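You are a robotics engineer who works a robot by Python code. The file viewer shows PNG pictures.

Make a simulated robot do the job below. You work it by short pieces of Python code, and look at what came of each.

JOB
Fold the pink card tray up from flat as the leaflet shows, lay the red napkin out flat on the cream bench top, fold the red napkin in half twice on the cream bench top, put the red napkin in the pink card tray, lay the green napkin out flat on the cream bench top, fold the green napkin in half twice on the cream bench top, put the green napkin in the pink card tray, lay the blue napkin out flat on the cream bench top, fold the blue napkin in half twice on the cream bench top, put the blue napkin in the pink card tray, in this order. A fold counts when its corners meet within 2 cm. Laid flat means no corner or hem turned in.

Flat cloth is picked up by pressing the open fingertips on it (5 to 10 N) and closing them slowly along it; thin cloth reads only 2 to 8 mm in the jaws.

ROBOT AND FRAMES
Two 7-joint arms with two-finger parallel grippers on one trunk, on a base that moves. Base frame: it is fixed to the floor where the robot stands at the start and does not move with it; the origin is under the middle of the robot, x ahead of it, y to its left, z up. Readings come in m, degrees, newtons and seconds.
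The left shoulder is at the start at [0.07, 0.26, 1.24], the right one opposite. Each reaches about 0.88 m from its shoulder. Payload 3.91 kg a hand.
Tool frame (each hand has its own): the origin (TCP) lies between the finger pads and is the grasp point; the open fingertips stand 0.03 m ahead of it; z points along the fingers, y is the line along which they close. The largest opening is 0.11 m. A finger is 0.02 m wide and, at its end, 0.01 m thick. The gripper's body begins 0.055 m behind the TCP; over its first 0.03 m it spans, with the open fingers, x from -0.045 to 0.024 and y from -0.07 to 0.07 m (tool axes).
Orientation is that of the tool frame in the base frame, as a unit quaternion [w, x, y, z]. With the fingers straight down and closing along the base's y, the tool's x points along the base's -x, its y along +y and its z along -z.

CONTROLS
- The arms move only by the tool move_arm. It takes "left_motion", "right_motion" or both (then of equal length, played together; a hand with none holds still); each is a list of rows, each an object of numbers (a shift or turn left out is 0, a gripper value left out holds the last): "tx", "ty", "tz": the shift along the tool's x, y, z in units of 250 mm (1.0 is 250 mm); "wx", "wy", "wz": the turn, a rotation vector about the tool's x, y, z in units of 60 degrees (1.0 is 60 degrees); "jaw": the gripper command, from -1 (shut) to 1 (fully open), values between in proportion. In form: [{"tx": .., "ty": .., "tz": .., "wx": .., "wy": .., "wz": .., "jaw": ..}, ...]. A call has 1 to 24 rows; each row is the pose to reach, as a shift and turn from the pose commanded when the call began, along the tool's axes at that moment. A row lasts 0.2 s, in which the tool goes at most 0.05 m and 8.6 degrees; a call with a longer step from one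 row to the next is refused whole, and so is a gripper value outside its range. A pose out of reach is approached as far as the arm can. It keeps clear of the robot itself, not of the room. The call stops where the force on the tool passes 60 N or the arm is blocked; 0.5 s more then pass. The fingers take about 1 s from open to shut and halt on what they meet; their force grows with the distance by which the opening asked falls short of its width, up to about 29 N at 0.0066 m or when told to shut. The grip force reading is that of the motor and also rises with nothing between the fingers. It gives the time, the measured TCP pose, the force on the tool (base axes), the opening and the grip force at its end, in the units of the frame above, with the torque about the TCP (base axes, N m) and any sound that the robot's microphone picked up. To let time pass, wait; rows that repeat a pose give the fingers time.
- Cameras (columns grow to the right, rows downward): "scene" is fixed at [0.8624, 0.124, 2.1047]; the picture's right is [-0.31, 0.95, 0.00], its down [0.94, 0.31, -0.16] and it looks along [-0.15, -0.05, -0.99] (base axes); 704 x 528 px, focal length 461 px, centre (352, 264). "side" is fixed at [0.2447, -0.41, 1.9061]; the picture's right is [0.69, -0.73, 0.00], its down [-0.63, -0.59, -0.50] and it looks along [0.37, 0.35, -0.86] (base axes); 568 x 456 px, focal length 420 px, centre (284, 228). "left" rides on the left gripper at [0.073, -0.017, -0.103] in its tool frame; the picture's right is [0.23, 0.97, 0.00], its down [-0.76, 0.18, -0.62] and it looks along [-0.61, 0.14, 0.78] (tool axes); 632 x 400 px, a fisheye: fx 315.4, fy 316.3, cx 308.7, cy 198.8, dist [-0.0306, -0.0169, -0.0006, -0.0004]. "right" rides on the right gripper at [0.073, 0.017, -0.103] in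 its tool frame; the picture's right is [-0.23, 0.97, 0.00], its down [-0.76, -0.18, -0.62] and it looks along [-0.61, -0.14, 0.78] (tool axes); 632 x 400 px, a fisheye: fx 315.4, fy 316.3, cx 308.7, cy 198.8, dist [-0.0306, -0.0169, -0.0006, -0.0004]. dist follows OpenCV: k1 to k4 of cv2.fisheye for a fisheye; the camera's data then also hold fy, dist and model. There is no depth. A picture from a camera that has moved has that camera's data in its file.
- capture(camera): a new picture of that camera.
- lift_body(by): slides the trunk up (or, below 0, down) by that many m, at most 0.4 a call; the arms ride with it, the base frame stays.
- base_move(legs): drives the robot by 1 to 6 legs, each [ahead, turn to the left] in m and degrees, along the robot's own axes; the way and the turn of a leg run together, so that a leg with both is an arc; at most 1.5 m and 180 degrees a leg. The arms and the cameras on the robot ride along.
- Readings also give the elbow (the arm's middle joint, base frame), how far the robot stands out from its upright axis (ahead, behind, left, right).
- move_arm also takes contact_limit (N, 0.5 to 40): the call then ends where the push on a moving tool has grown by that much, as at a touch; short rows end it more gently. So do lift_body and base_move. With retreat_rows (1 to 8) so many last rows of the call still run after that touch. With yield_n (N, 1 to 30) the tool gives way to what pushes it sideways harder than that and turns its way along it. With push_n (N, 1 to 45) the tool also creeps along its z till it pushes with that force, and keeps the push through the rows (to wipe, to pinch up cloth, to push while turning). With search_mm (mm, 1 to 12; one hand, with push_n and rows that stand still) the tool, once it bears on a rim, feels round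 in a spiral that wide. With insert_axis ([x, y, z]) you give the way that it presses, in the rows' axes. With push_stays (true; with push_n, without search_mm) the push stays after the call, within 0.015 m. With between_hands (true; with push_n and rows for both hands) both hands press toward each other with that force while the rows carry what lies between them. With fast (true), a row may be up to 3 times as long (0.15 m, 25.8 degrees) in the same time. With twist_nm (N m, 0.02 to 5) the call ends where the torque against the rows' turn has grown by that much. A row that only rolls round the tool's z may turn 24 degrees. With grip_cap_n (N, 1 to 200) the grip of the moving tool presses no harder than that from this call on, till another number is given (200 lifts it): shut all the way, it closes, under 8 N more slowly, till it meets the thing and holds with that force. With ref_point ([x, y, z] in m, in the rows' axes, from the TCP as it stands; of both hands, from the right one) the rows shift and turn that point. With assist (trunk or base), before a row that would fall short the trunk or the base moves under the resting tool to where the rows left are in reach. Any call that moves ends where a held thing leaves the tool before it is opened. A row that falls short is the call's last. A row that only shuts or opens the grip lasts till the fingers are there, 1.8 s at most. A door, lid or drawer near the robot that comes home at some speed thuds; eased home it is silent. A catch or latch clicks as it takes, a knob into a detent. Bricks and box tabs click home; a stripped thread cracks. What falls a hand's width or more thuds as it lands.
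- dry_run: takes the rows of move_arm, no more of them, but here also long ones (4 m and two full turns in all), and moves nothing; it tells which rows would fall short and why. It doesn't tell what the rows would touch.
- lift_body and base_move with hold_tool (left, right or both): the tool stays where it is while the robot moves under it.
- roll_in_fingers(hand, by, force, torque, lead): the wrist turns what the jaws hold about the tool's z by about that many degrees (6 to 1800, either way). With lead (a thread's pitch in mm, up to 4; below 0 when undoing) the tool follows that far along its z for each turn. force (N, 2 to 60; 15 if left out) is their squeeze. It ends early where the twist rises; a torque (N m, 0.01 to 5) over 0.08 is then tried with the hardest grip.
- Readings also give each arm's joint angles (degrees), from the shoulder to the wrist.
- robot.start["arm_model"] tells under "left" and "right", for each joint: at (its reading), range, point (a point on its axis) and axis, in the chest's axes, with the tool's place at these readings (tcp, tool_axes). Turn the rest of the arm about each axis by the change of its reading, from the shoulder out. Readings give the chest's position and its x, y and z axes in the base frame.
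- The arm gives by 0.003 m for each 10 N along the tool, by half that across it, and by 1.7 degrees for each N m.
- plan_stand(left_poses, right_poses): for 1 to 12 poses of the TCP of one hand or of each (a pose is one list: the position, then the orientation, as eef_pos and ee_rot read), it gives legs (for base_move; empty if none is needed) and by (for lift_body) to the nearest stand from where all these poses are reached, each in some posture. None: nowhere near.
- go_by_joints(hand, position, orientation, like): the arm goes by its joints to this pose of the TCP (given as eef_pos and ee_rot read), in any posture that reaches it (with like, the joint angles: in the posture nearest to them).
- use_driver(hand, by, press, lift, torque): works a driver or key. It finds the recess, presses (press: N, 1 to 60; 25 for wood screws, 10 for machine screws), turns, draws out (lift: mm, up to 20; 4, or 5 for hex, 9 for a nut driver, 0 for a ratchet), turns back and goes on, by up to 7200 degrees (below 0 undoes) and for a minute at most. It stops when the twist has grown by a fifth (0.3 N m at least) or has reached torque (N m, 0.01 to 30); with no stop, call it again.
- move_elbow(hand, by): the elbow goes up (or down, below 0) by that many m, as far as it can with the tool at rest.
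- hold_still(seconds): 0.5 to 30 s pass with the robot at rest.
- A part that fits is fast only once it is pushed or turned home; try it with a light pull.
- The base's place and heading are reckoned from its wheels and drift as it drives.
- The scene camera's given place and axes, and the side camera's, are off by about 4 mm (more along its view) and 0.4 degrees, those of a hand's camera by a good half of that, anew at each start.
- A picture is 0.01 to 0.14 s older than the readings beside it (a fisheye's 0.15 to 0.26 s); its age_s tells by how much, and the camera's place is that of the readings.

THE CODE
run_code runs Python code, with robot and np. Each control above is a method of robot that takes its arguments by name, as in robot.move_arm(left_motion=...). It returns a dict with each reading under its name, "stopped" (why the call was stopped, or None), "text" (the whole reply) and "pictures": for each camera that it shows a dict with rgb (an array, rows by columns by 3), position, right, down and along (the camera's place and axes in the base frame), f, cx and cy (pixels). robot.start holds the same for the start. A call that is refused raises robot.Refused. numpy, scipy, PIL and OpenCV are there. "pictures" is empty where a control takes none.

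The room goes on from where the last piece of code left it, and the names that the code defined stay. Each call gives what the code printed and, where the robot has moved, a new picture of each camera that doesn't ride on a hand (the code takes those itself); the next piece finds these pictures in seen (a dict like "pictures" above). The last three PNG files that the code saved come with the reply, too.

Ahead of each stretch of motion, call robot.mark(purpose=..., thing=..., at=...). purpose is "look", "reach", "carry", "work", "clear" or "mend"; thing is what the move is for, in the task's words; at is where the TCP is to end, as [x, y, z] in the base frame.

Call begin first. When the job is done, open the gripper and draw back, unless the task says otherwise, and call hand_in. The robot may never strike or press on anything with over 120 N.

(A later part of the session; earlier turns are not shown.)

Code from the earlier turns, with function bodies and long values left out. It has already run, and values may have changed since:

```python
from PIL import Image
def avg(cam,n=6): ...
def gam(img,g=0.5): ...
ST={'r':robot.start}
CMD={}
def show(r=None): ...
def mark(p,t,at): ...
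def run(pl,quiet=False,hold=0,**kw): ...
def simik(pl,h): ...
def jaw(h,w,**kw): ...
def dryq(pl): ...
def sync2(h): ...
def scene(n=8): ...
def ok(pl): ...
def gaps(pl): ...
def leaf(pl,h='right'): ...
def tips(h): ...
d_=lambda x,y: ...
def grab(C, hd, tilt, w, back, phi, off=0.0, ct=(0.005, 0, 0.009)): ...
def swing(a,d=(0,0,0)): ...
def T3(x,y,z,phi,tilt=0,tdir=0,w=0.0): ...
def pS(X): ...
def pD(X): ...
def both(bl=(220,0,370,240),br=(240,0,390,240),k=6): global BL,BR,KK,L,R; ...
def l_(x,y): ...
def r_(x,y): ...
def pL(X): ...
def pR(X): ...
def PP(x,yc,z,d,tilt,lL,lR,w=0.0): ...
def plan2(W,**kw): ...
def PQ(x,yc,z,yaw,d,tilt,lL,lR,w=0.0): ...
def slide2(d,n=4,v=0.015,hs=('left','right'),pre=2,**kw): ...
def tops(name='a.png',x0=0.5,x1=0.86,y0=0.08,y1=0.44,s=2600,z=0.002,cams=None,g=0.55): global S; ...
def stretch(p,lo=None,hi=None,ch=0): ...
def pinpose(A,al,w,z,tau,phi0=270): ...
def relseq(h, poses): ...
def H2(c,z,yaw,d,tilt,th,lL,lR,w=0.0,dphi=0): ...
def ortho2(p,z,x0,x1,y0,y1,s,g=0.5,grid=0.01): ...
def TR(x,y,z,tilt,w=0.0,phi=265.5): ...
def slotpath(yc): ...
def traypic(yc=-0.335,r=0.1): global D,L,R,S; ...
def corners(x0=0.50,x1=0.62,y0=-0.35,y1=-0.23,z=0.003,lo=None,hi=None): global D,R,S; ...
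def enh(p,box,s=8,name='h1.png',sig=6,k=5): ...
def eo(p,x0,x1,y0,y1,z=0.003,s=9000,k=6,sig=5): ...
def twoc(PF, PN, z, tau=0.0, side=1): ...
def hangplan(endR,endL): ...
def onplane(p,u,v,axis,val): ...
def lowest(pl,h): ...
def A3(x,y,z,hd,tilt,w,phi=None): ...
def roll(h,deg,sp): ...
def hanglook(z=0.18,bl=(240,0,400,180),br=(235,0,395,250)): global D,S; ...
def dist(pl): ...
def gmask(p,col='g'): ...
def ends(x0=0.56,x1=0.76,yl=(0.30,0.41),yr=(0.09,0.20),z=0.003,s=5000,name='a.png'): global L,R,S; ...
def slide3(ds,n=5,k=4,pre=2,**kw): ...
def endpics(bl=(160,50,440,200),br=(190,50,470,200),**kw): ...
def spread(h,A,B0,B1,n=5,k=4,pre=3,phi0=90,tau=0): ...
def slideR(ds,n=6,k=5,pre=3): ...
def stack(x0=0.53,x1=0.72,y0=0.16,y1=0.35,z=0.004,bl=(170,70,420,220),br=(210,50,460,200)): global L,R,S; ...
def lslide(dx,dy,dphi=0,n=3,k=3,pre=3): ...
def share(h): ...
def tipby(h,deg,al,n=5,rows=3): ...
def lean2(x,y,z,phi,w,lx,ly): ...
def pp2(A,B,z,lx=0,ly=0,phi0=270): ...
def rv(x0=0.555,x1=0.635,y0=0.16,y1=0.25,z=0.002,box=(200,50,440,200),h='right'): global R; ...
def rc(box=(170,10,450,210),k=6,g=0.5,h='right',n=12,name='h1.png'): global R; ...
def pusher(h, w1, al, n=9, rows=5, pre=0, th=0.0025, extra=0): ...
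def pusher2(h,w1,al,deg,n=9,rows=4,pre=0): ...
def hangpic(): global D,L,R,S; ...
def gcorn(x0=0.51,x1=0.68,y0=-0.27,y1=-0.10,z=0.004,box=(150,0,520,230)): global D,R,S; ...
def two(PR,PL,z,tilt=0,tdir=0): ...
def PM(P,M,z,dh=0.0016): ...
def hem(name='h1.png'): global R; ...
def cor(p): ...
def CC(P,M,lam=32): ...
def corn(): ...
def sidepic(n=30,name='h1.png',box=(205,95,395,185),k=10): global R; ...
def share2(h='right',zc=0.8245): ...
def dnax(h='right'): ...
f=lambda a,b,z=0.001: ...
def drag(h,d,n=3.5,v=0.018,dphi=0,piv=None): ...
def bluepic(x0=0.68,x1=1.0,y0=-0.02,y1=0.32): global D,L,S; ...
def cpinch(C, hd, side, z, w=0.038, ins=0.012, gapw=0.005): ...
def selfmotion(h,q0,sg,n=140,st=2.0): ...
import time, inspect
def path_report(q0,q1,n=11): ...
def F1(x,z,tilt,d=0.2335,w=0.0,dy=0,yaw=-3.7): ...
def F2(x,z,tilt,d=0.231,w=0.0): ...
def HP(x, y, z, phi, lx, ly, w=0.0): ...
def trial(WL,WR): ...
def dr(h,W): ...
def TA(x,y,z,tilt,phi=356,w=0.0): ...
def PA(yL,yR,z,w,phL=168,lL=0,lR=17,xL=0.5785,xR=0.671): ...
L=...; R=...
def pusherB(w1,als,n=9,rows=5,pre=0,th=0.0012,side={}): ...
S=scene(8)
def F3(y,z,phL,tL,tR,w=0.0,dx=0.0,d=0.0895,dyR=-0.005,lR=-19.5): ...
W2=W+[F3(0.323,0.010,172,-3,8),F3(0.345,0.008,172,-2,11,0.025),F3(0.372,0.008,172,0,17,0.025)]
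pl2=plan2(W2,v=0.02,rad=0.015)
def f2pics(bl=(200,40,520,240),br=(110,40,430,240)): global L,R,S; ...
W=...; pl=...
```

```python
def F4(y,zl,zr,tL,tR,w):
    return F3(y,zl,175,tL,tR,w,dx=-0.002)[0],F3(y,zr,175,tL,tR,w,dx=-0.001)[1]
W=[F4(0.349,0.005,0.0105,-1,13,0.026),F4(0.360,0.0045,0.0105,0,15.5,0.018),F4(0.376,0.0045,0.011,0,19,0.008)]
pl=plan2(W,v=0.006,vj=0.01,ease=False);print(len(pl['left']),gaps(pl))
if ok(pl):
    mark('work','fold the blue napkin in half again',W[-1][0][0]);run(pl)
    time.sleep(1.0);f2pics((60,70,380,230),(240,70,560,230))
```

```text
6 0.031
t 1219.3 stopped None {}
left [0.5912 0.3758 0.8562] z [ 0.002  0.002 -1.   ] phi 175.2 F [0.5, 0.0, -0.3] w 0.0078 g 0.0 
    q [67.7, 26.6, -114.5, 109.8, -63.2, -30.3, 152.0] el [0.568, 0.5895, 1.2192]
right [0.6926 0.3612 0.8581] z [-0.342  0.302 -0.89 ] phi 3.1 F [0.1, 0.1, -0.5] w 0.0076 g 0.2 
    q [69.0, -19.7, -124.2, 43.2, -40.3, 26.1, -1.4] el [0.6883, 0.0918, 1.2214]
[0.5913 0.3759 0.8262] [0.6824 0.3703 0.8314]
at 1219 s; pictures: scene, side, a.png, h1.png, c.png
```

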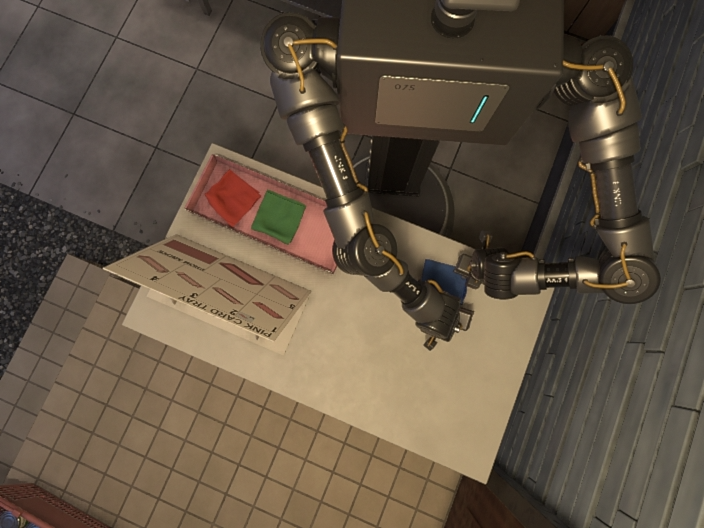

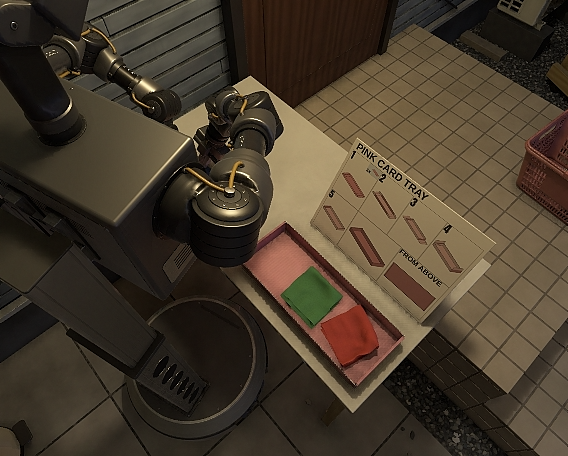

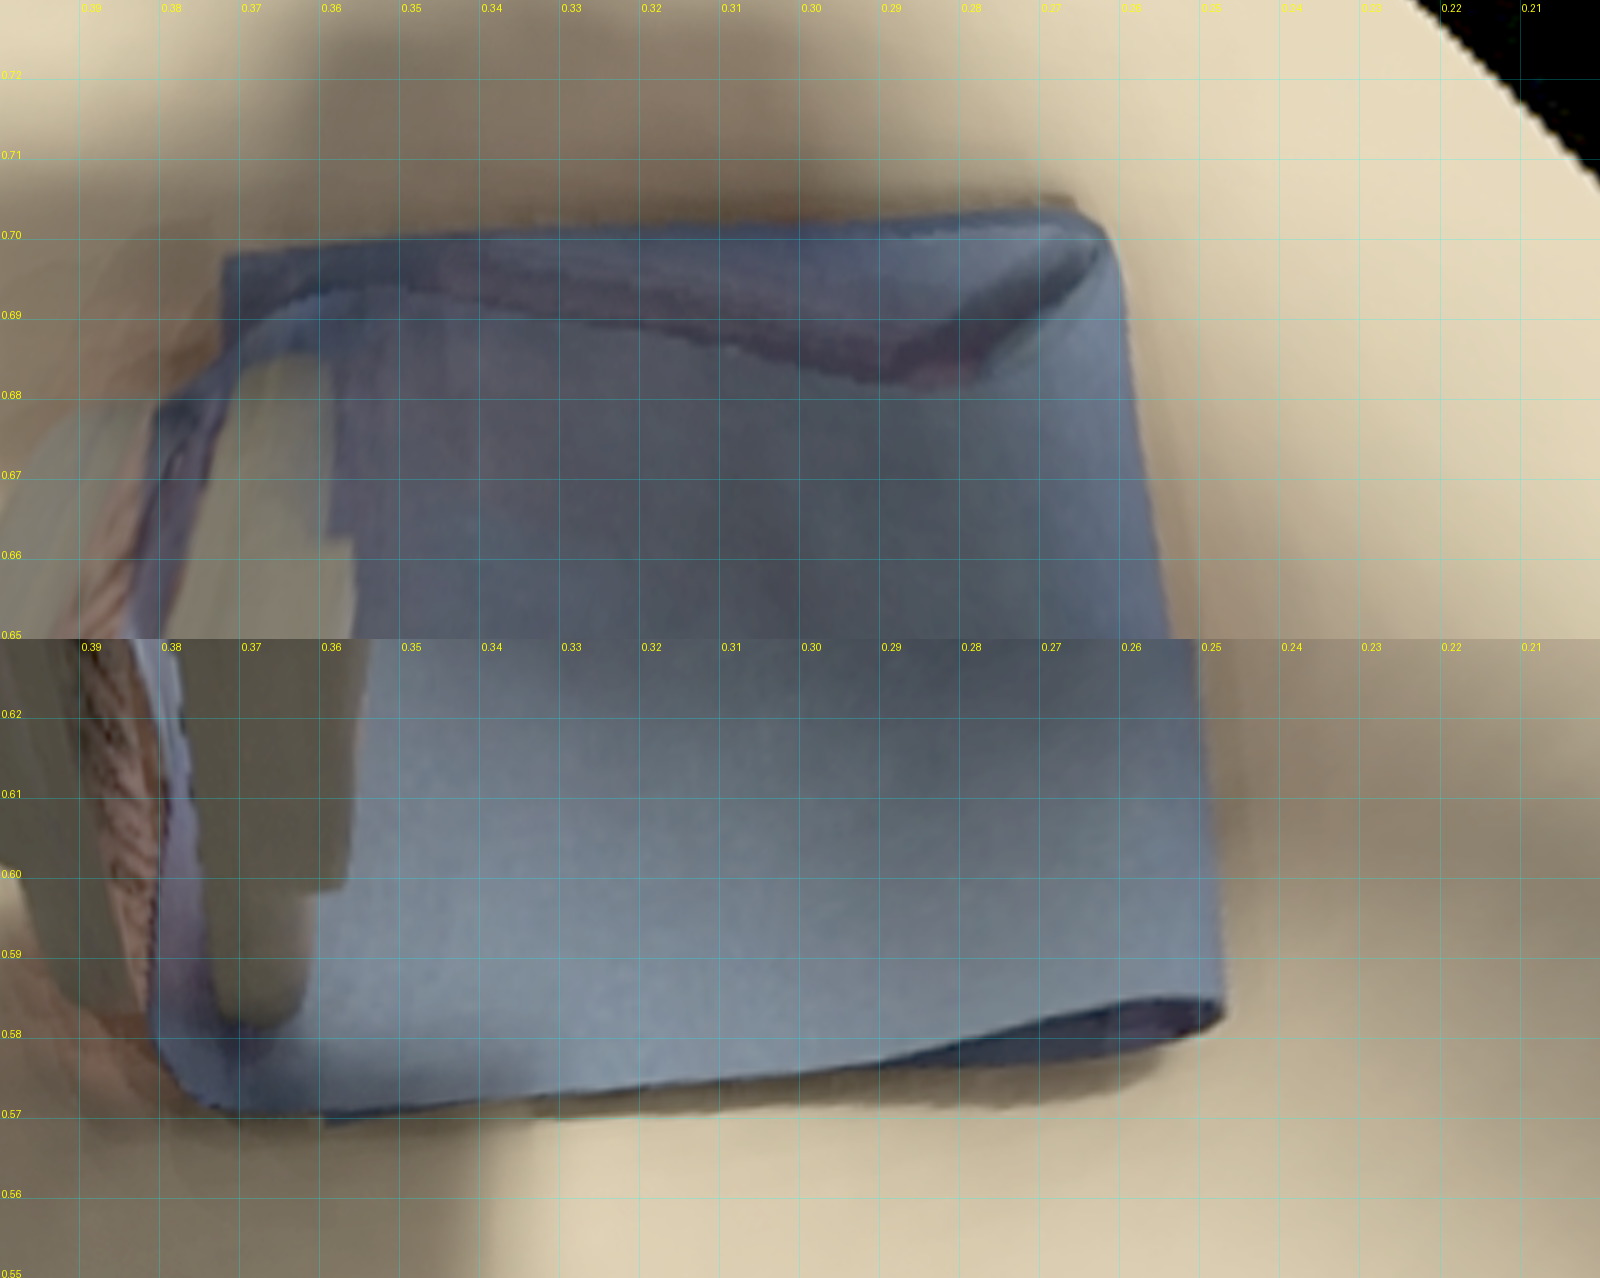

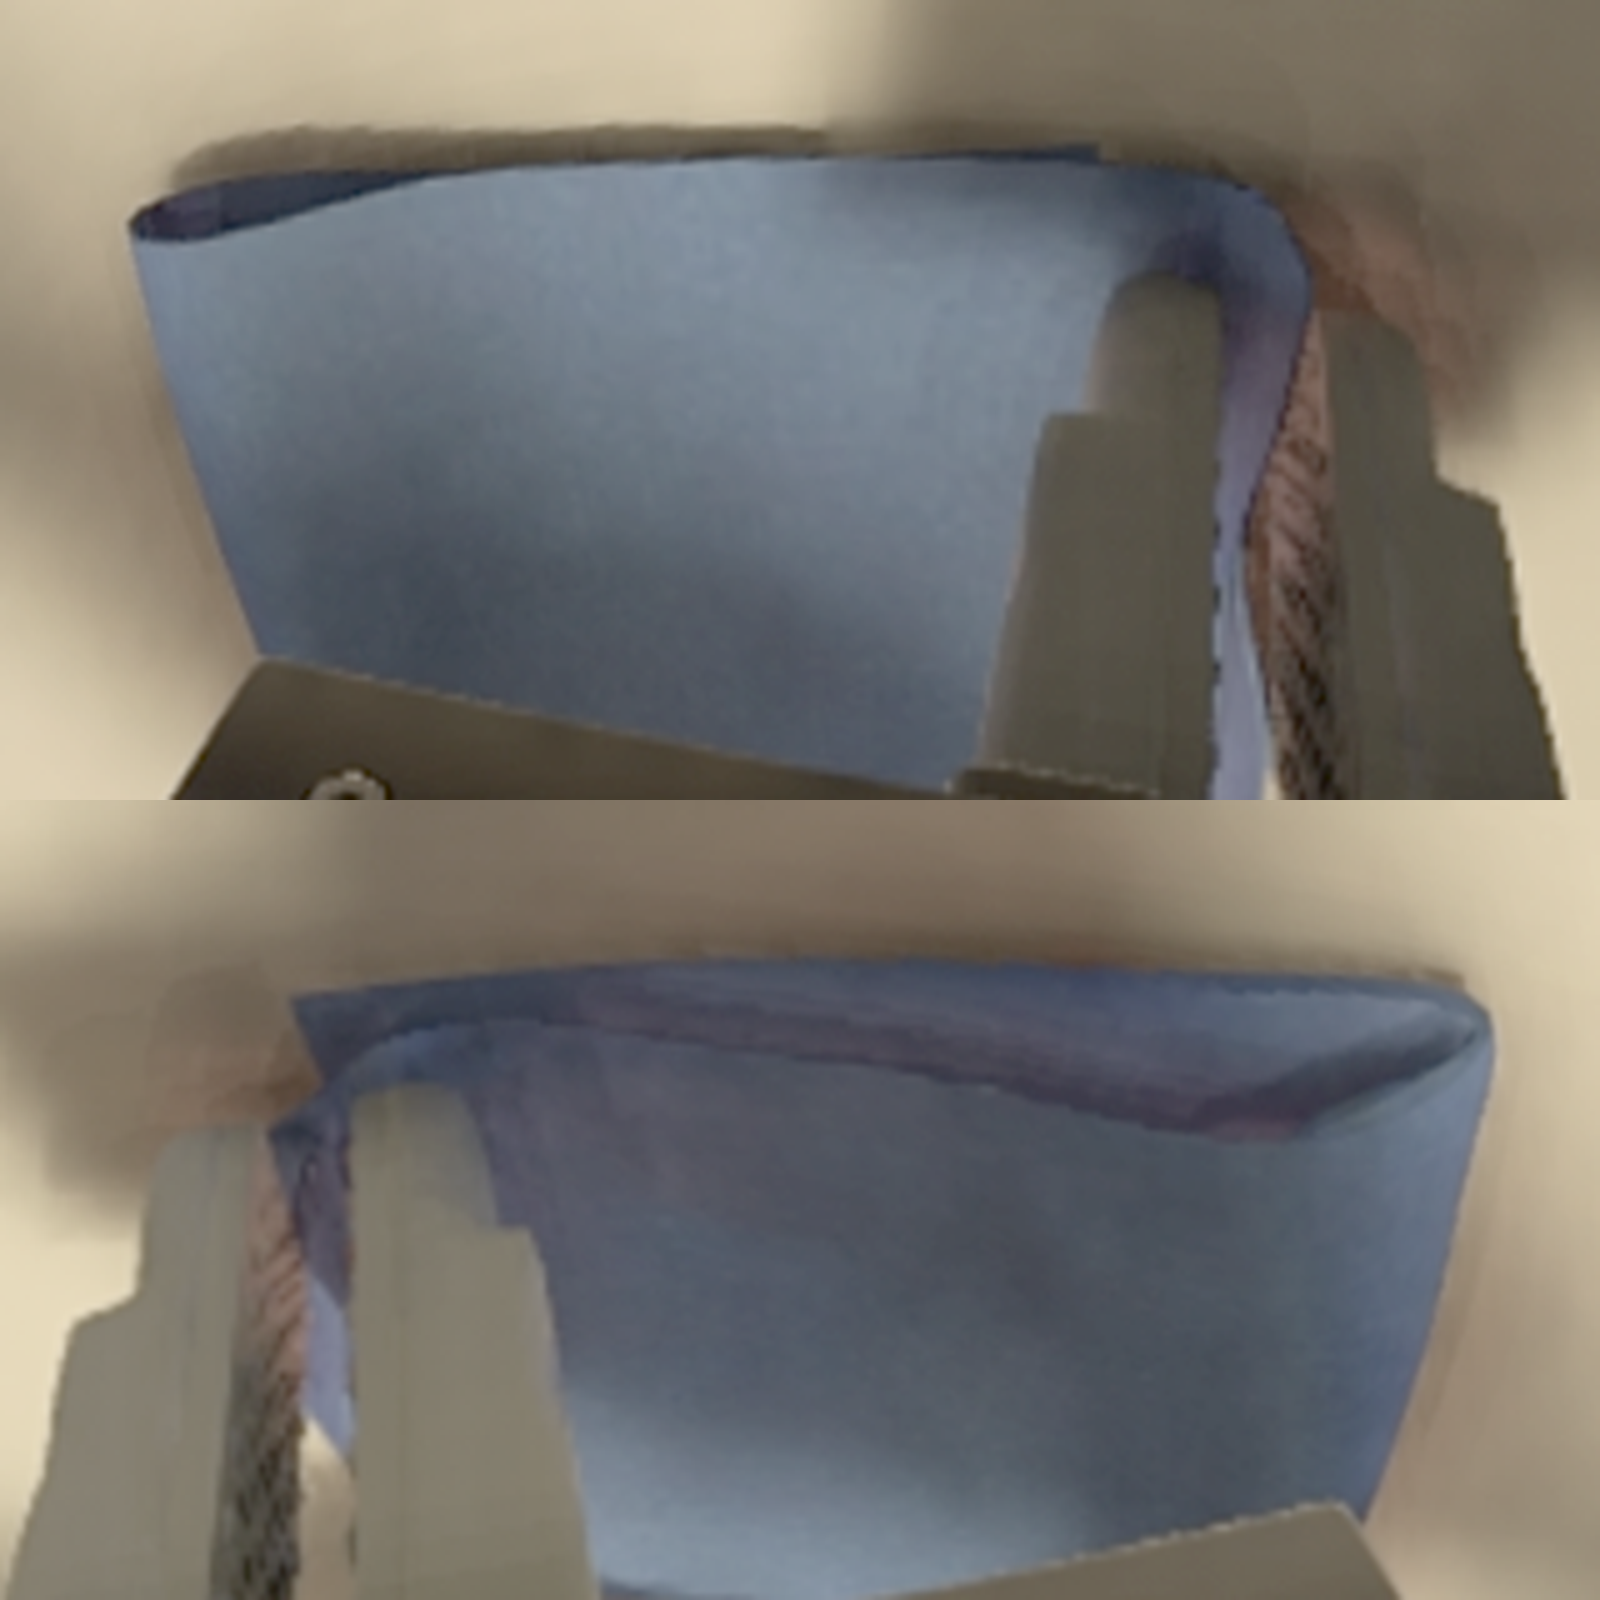

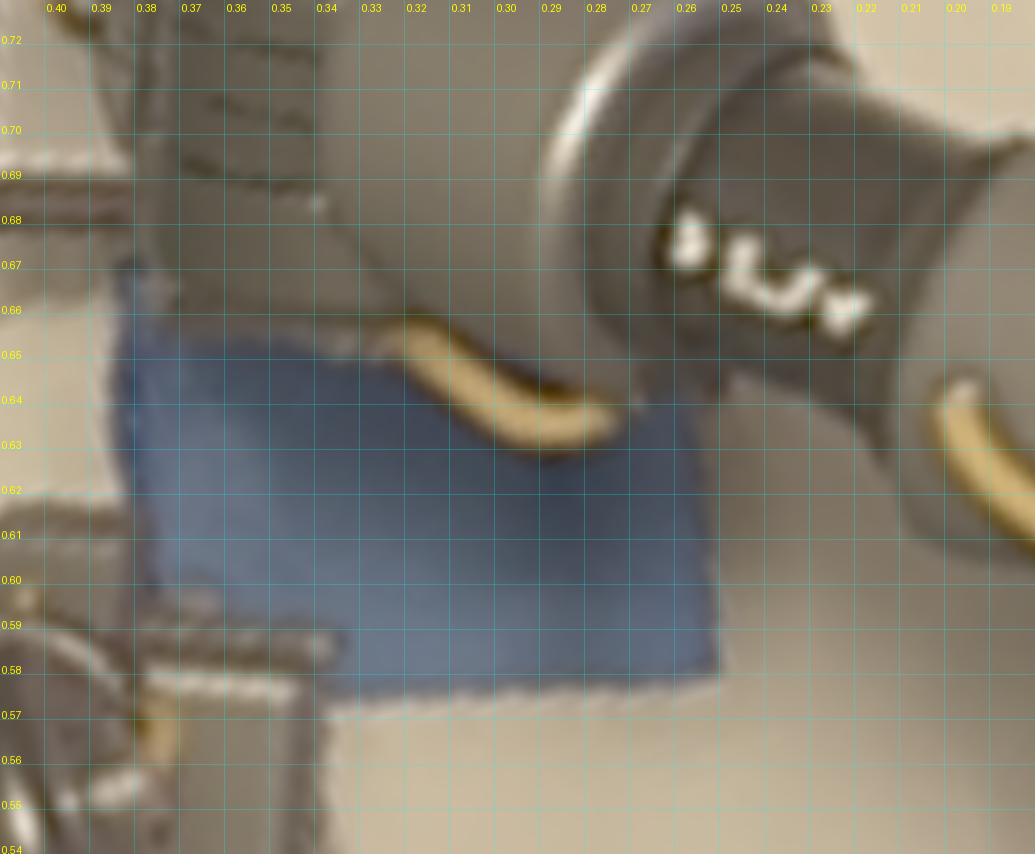

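```python
L=avg('left',30);R=avg('right',30)
def enh(p,box,k,lo=None,hi=None):
    a=p['rgb'][box[1]:box[3],box[0]:box[2]].astype(float);a=(a/255)**0.5
    lo=np.percentile(a,1) if lo is None else lo;hi=np.percentile(a,92) if hi is None else hi
    a=np.clip((a-lo)/(hi-lo),0,1)*255
    return Image.fromarray(a.astype(np.uint8)).resize(((box[2]-box[0])*k,(box[3]-box[1])*k),Image.LANCZOS)
a=enh(L,(255,85,345,235),10);b=enh(R,(270,95,360,245),10)
im=Image.new('RGB',(1800,1500));im.paste(a,(0,0));im.paste(b,(900,0));im.save('h1.png')
S=scene(16);ortho2(S,0.008,0.57,0.70,0.33,0.41,9000,0.5,0.01).save('c.png')
print(L['position'],R['position'])
```

```text
[0.5162 0.3648 0.9602] [0.7938 0.3165 0.92  ]
at 1219 s; pictures: h1.png, c.png
```

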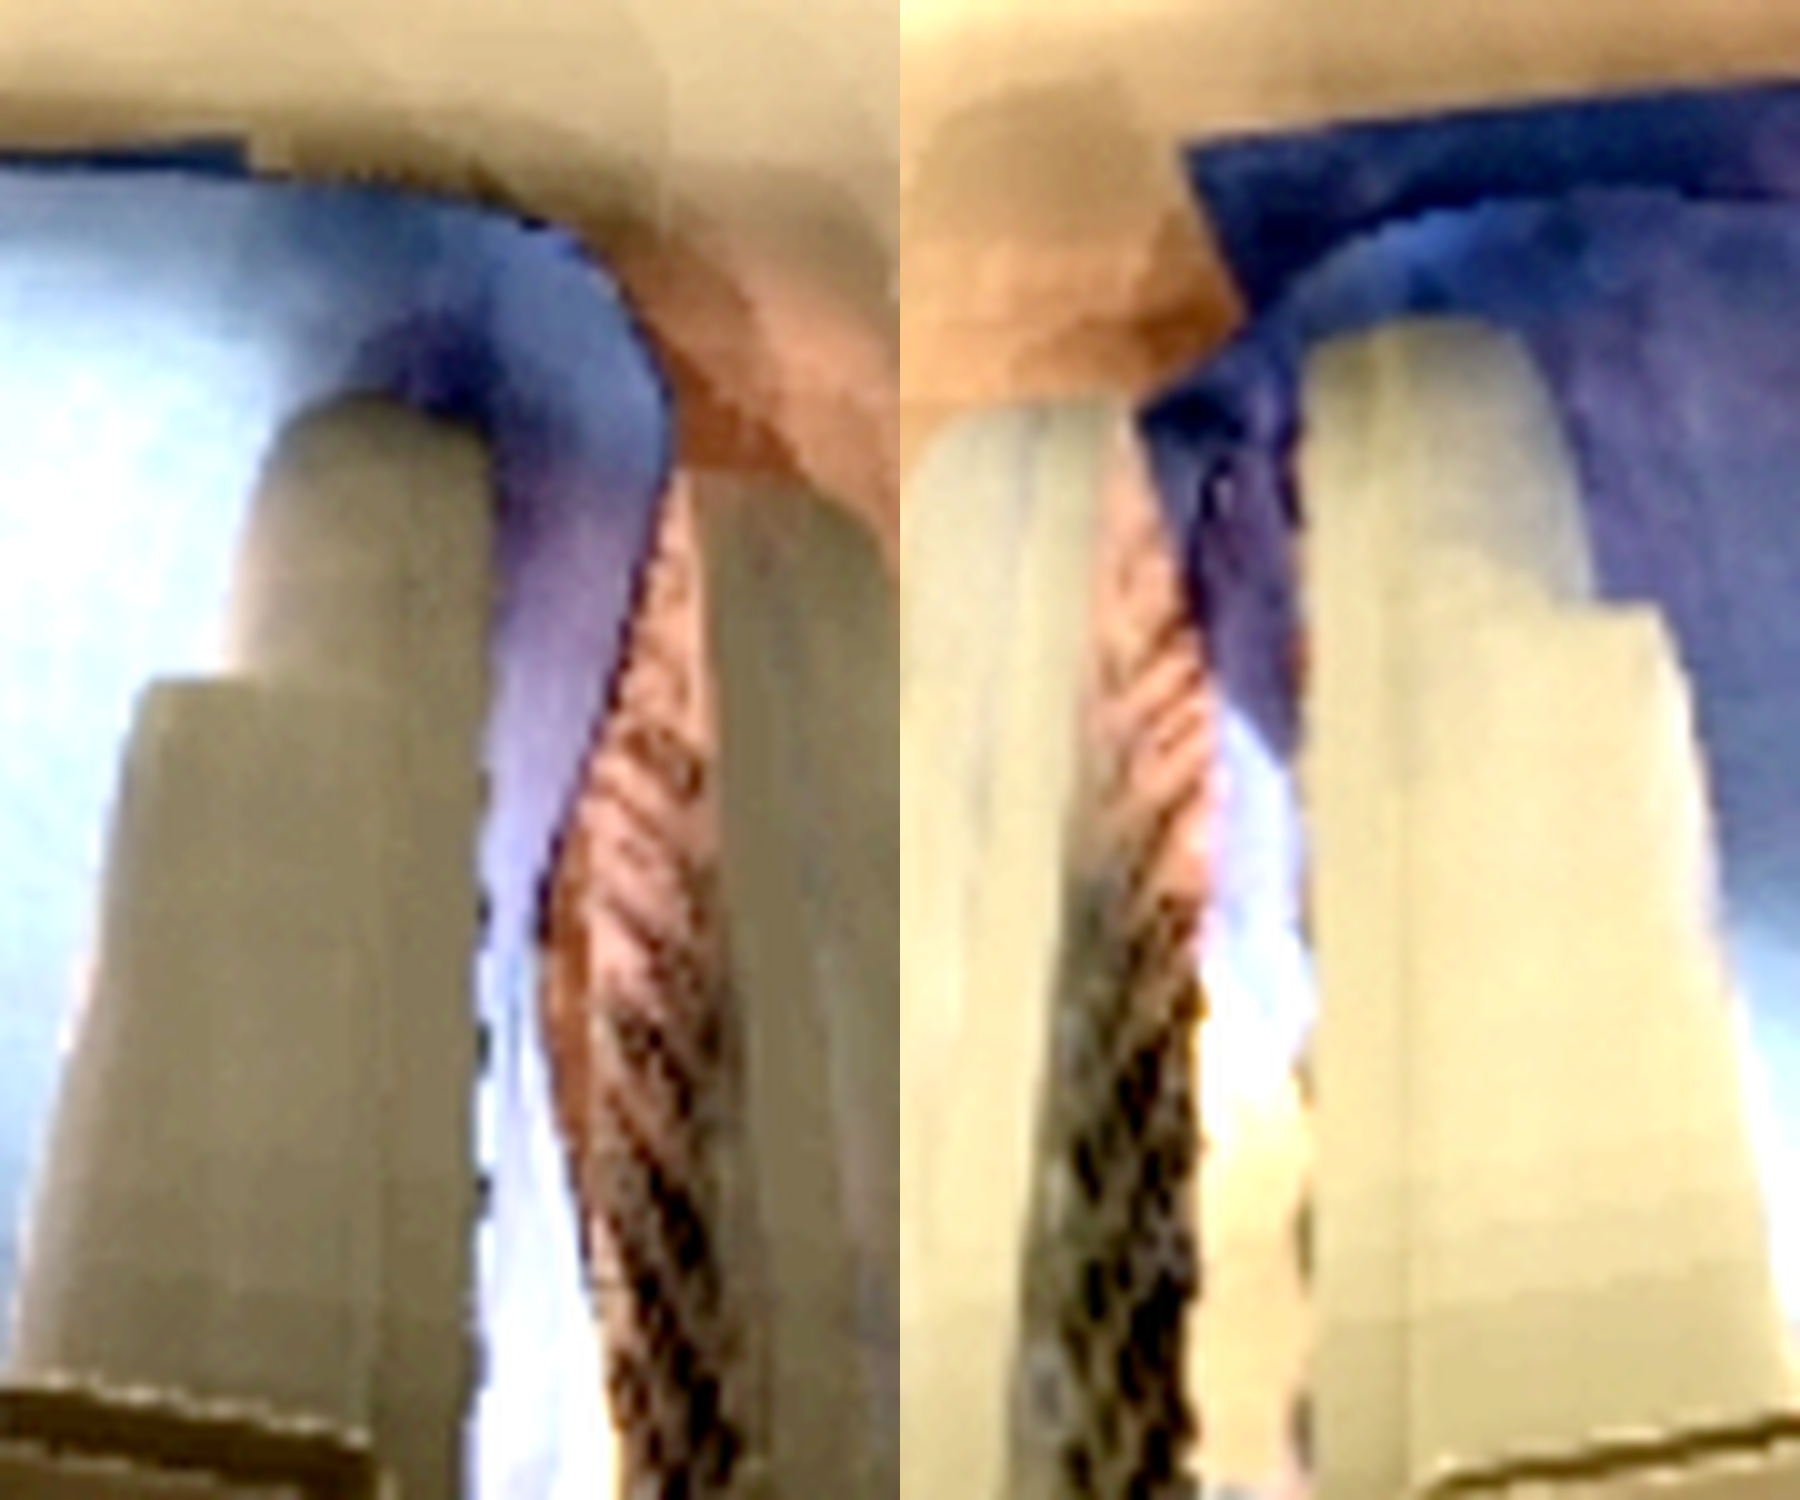

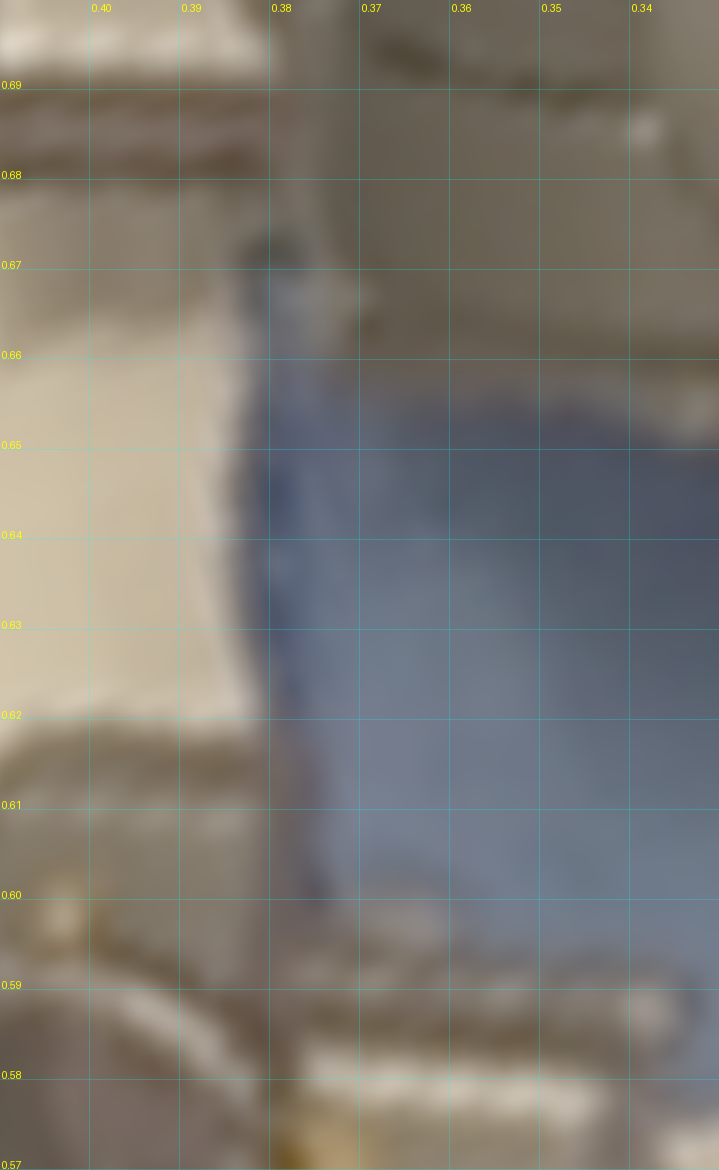

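```python
mark('mend','blue napkin',CMD['left'][0])
def low(h,dz): p,Rr,w=CMD[h];return (p+[0,0,dz],Rr,w)
pl={'left':[(CMD['left'][0]+[0,0,-0.002],CMD['left'][1],0.004),(CMD['left'][0]+[0,0,-0.002],CMD['left'][1],0.0)],
    'right':[(CMD['right'][0]+[0,0.001,-0.001],CMD['right'][1],0.004),(CMD['right'][0]+[0,0.001,-0.001],CMD['right'][1],0.0)]}
run(pl,hold=2)
if min(ST['r']['left_finger_force'],ST['r']['right_finger_force'])<20:
    jaw(['left','right'],0,grip_cap_n=25);show()
L=avg('left',16);R=avg('right',16)
a=enh(L,(255,85,345,205),10);b=enh(R,(270,95,360,215),10)
im=Image.new('RGB',(1800,1200));im.paste(a,(0,0));im.paste(b,(900,0));im.save('h1.png')
print(tips('left'),tips('right'))
```

```text
t 1225.0 stopped None {}
left [0.5907 0.3763 0.8556] z [ 0.002  0.002 -1.   ] phi 175.2 F [0.6, -0.4, 2.4] w 0.0024 g 8.1 
    q [67.6, 26.6, -114.5, 109.6, -63.1, -30.3, 151.8] el [0.5711, 0.5895, 1.2186]
right [0.6924 0.3624 0.8572] z [-0.342  0.302 -0.89 ] phi 3.1 F [1.1, -0.2, 0.1] w 0.0018 g 7.5 
    q [68.8, -20.0, -124.4, 42.4, -40.3, 26.4, -1.5] el [0.6894, 0.0927, 1.2226]
t 1225.6 stopped None {}
left [0.5907 0.3764 0.8557] z [ 0.002  0.002 -1.   ] phi 175.2 F [-0.2, 0.4, 3.4] w 0.0019 g 29.2 
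    q [67.6, 26.6, -114.5, 109.7, -63.1, -30.3, 151.8] el [0.5711, 0.5895, 1.2186]
right [0.6923 0.3624 0.8574] z [-0.34   0.304 -0.89 ] phi 3.1 F [0.2, -0.2, 0.7] w 0.0018 g 29.1 
    q [68.8, -20.0, -124.4, 42.5, -40.3, 26.4, -1.5] el [0.6894, 0.0927, 1.2226]
[0.5908 0.3765 0.8257] [0.6821 0.3715 0.8307]
at 1226 s; pictures: scene, side, h1.png
```

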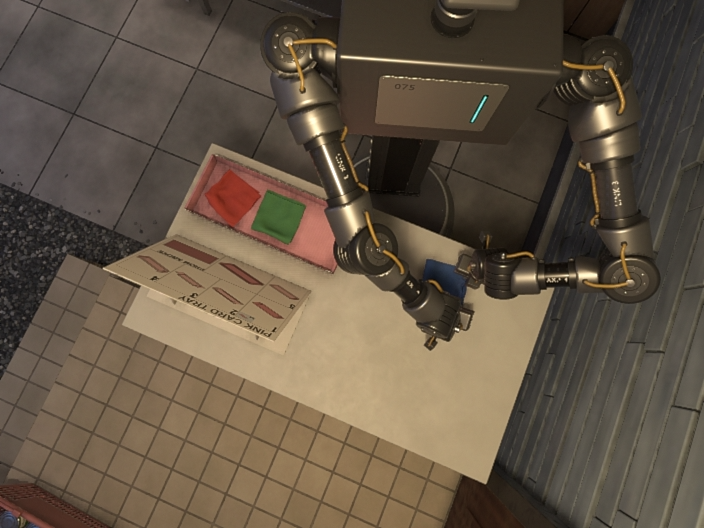

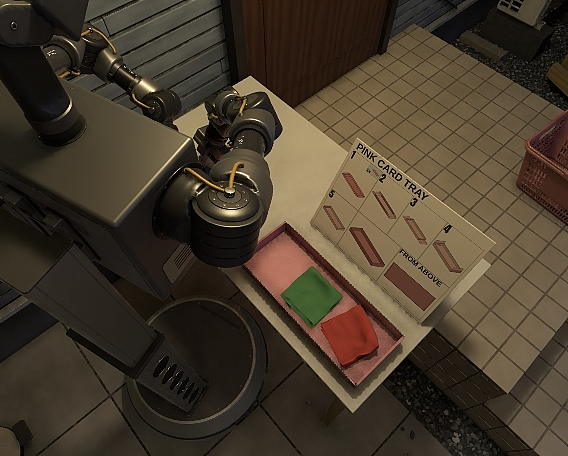

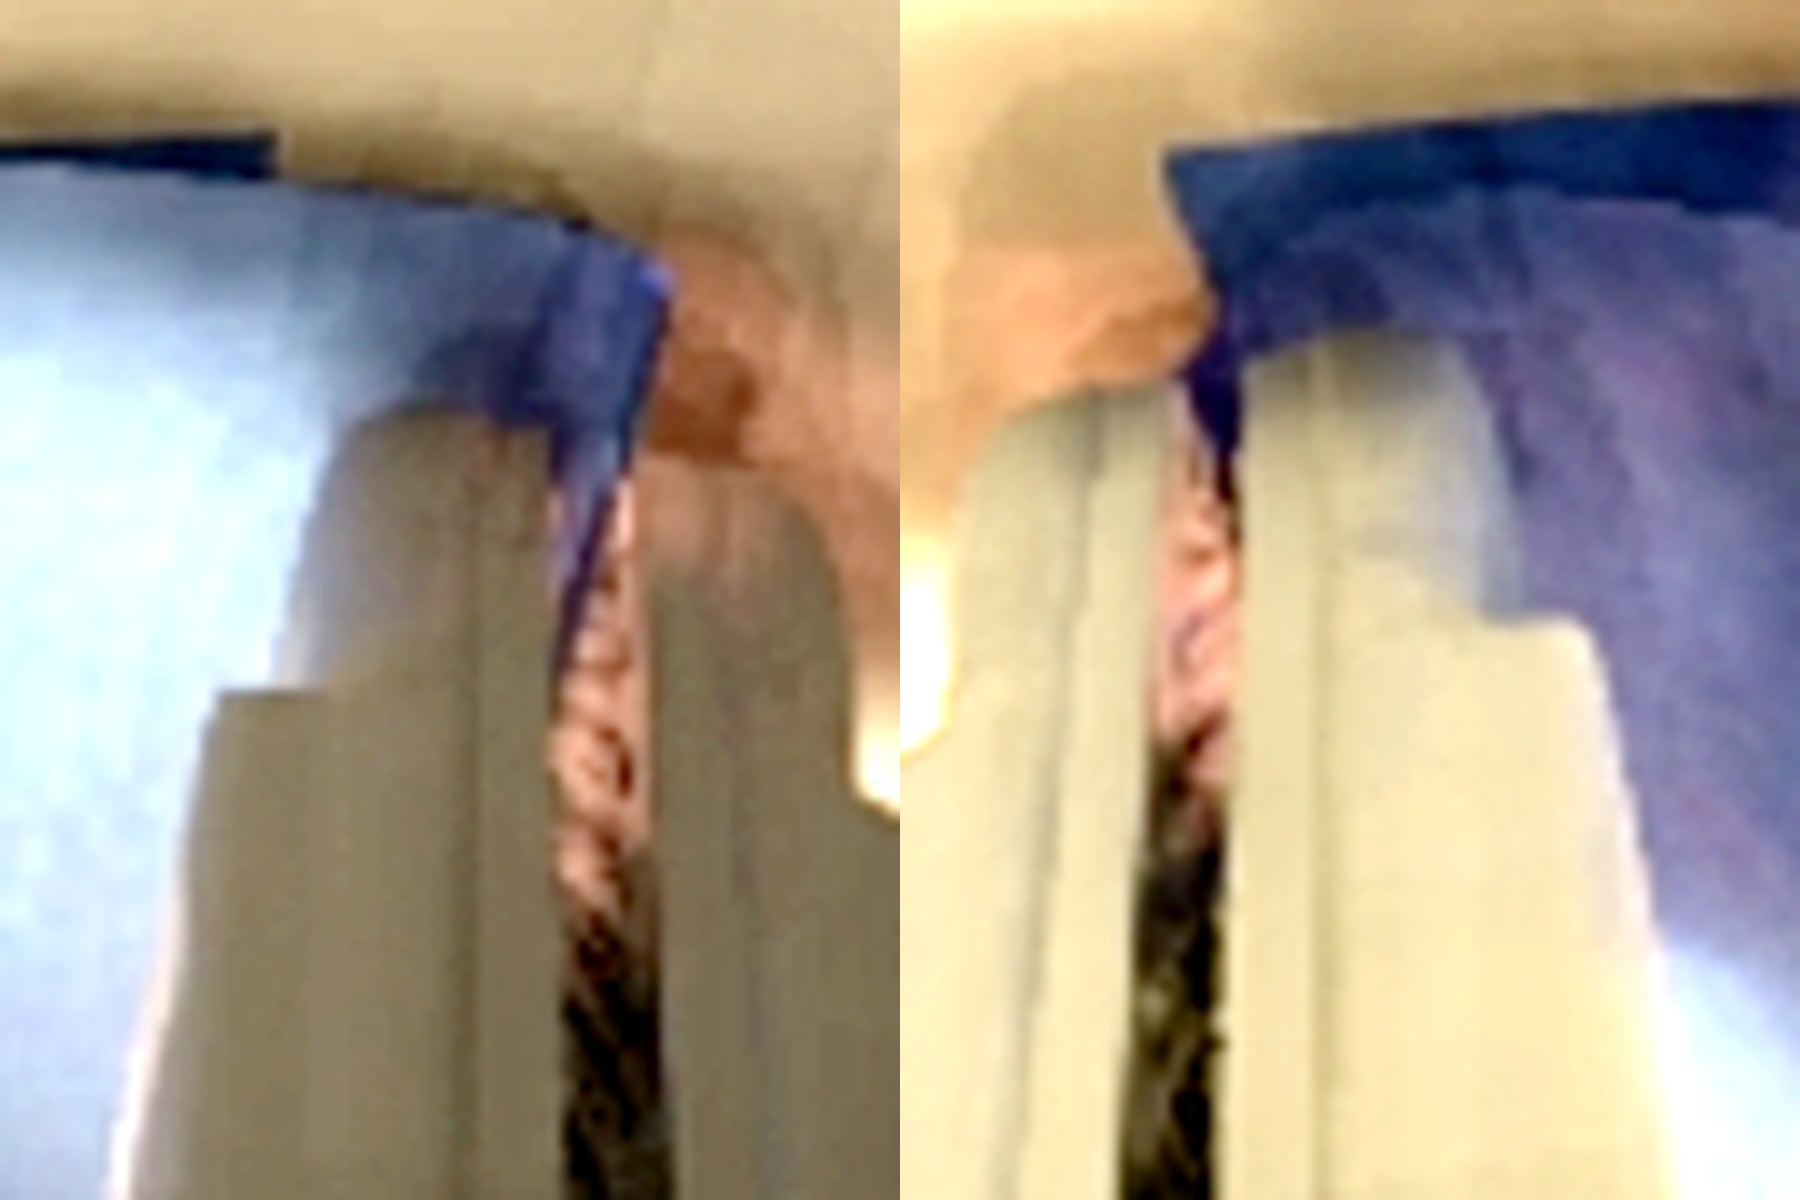

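```python
sync2('left');sync2('right')
def F5(x,y,z,phL,tL,tR,w=0.0,dy=0.013,phR=361,d=0.0915):
    return HP(x,y,z,phL,0,tL,w),HP(x+np.sqrt(d*d-dy*dy),y+dy,z+0.0055,phR,-19.5,tR,w)
W=[F5(0.5905,0.368,0.018,175,-2,17,dy=-0.002,phR=357),F5(0.592,0.325,0.050,175,-4,11,dy=0.007,phR=359),F5(0.595,0.280,0.071,173,-5,5),F5(0.592,0.318,0.047,177,-4,11),F5(0.590,0.343,0.024,180,-3,15.5)]
pl=plan2(W,v=0.02,rad=0.012);print(len(pl['left']),gaps(pl),dist(pl))
if ok(pl):
    mark('mend','blue napkin',W[-1][0][0]);run(pl,grip_cap_n=200)
    time.sleep(0.8);f2pics((80,60,400,220),(220,60,540,220))
```

```text
11 0.023 [0.092 0.092 0.092 0.092 0.092 0.092 0.092 0.092 0.092 0.092 0.092]
t 1228.3 stopped None {}
left [0.5901 0.343  0.8736] z [ 0.    -0.05  -0.999] phi 180.0 F [0.1, 0.0, 0.5] w 0.0019 g 28.8 
    q [68.5, 24.3, -113.0, 112.5, -64.1, -29.2, 161.1] el [0.5807, 0.5822, 1.2271]
right [0.6905 0.3486 0.876 ] z [-0.33  0.25 -0.91] phi 6.2 F [0.4, -0.7, 0.3] w 0.0018 g 28.7 
    q [72.4, -18.2, -122.7, 49.8, -43.9, 23.5, -2.7] el [0.6965, 0.0835, 1.2477]
[0.5901 0.3415 0.8436] [0.6806 0.3561 0.8487]
at 1228 s; pictures: scene, side, a.png, h1.png, c.png
```

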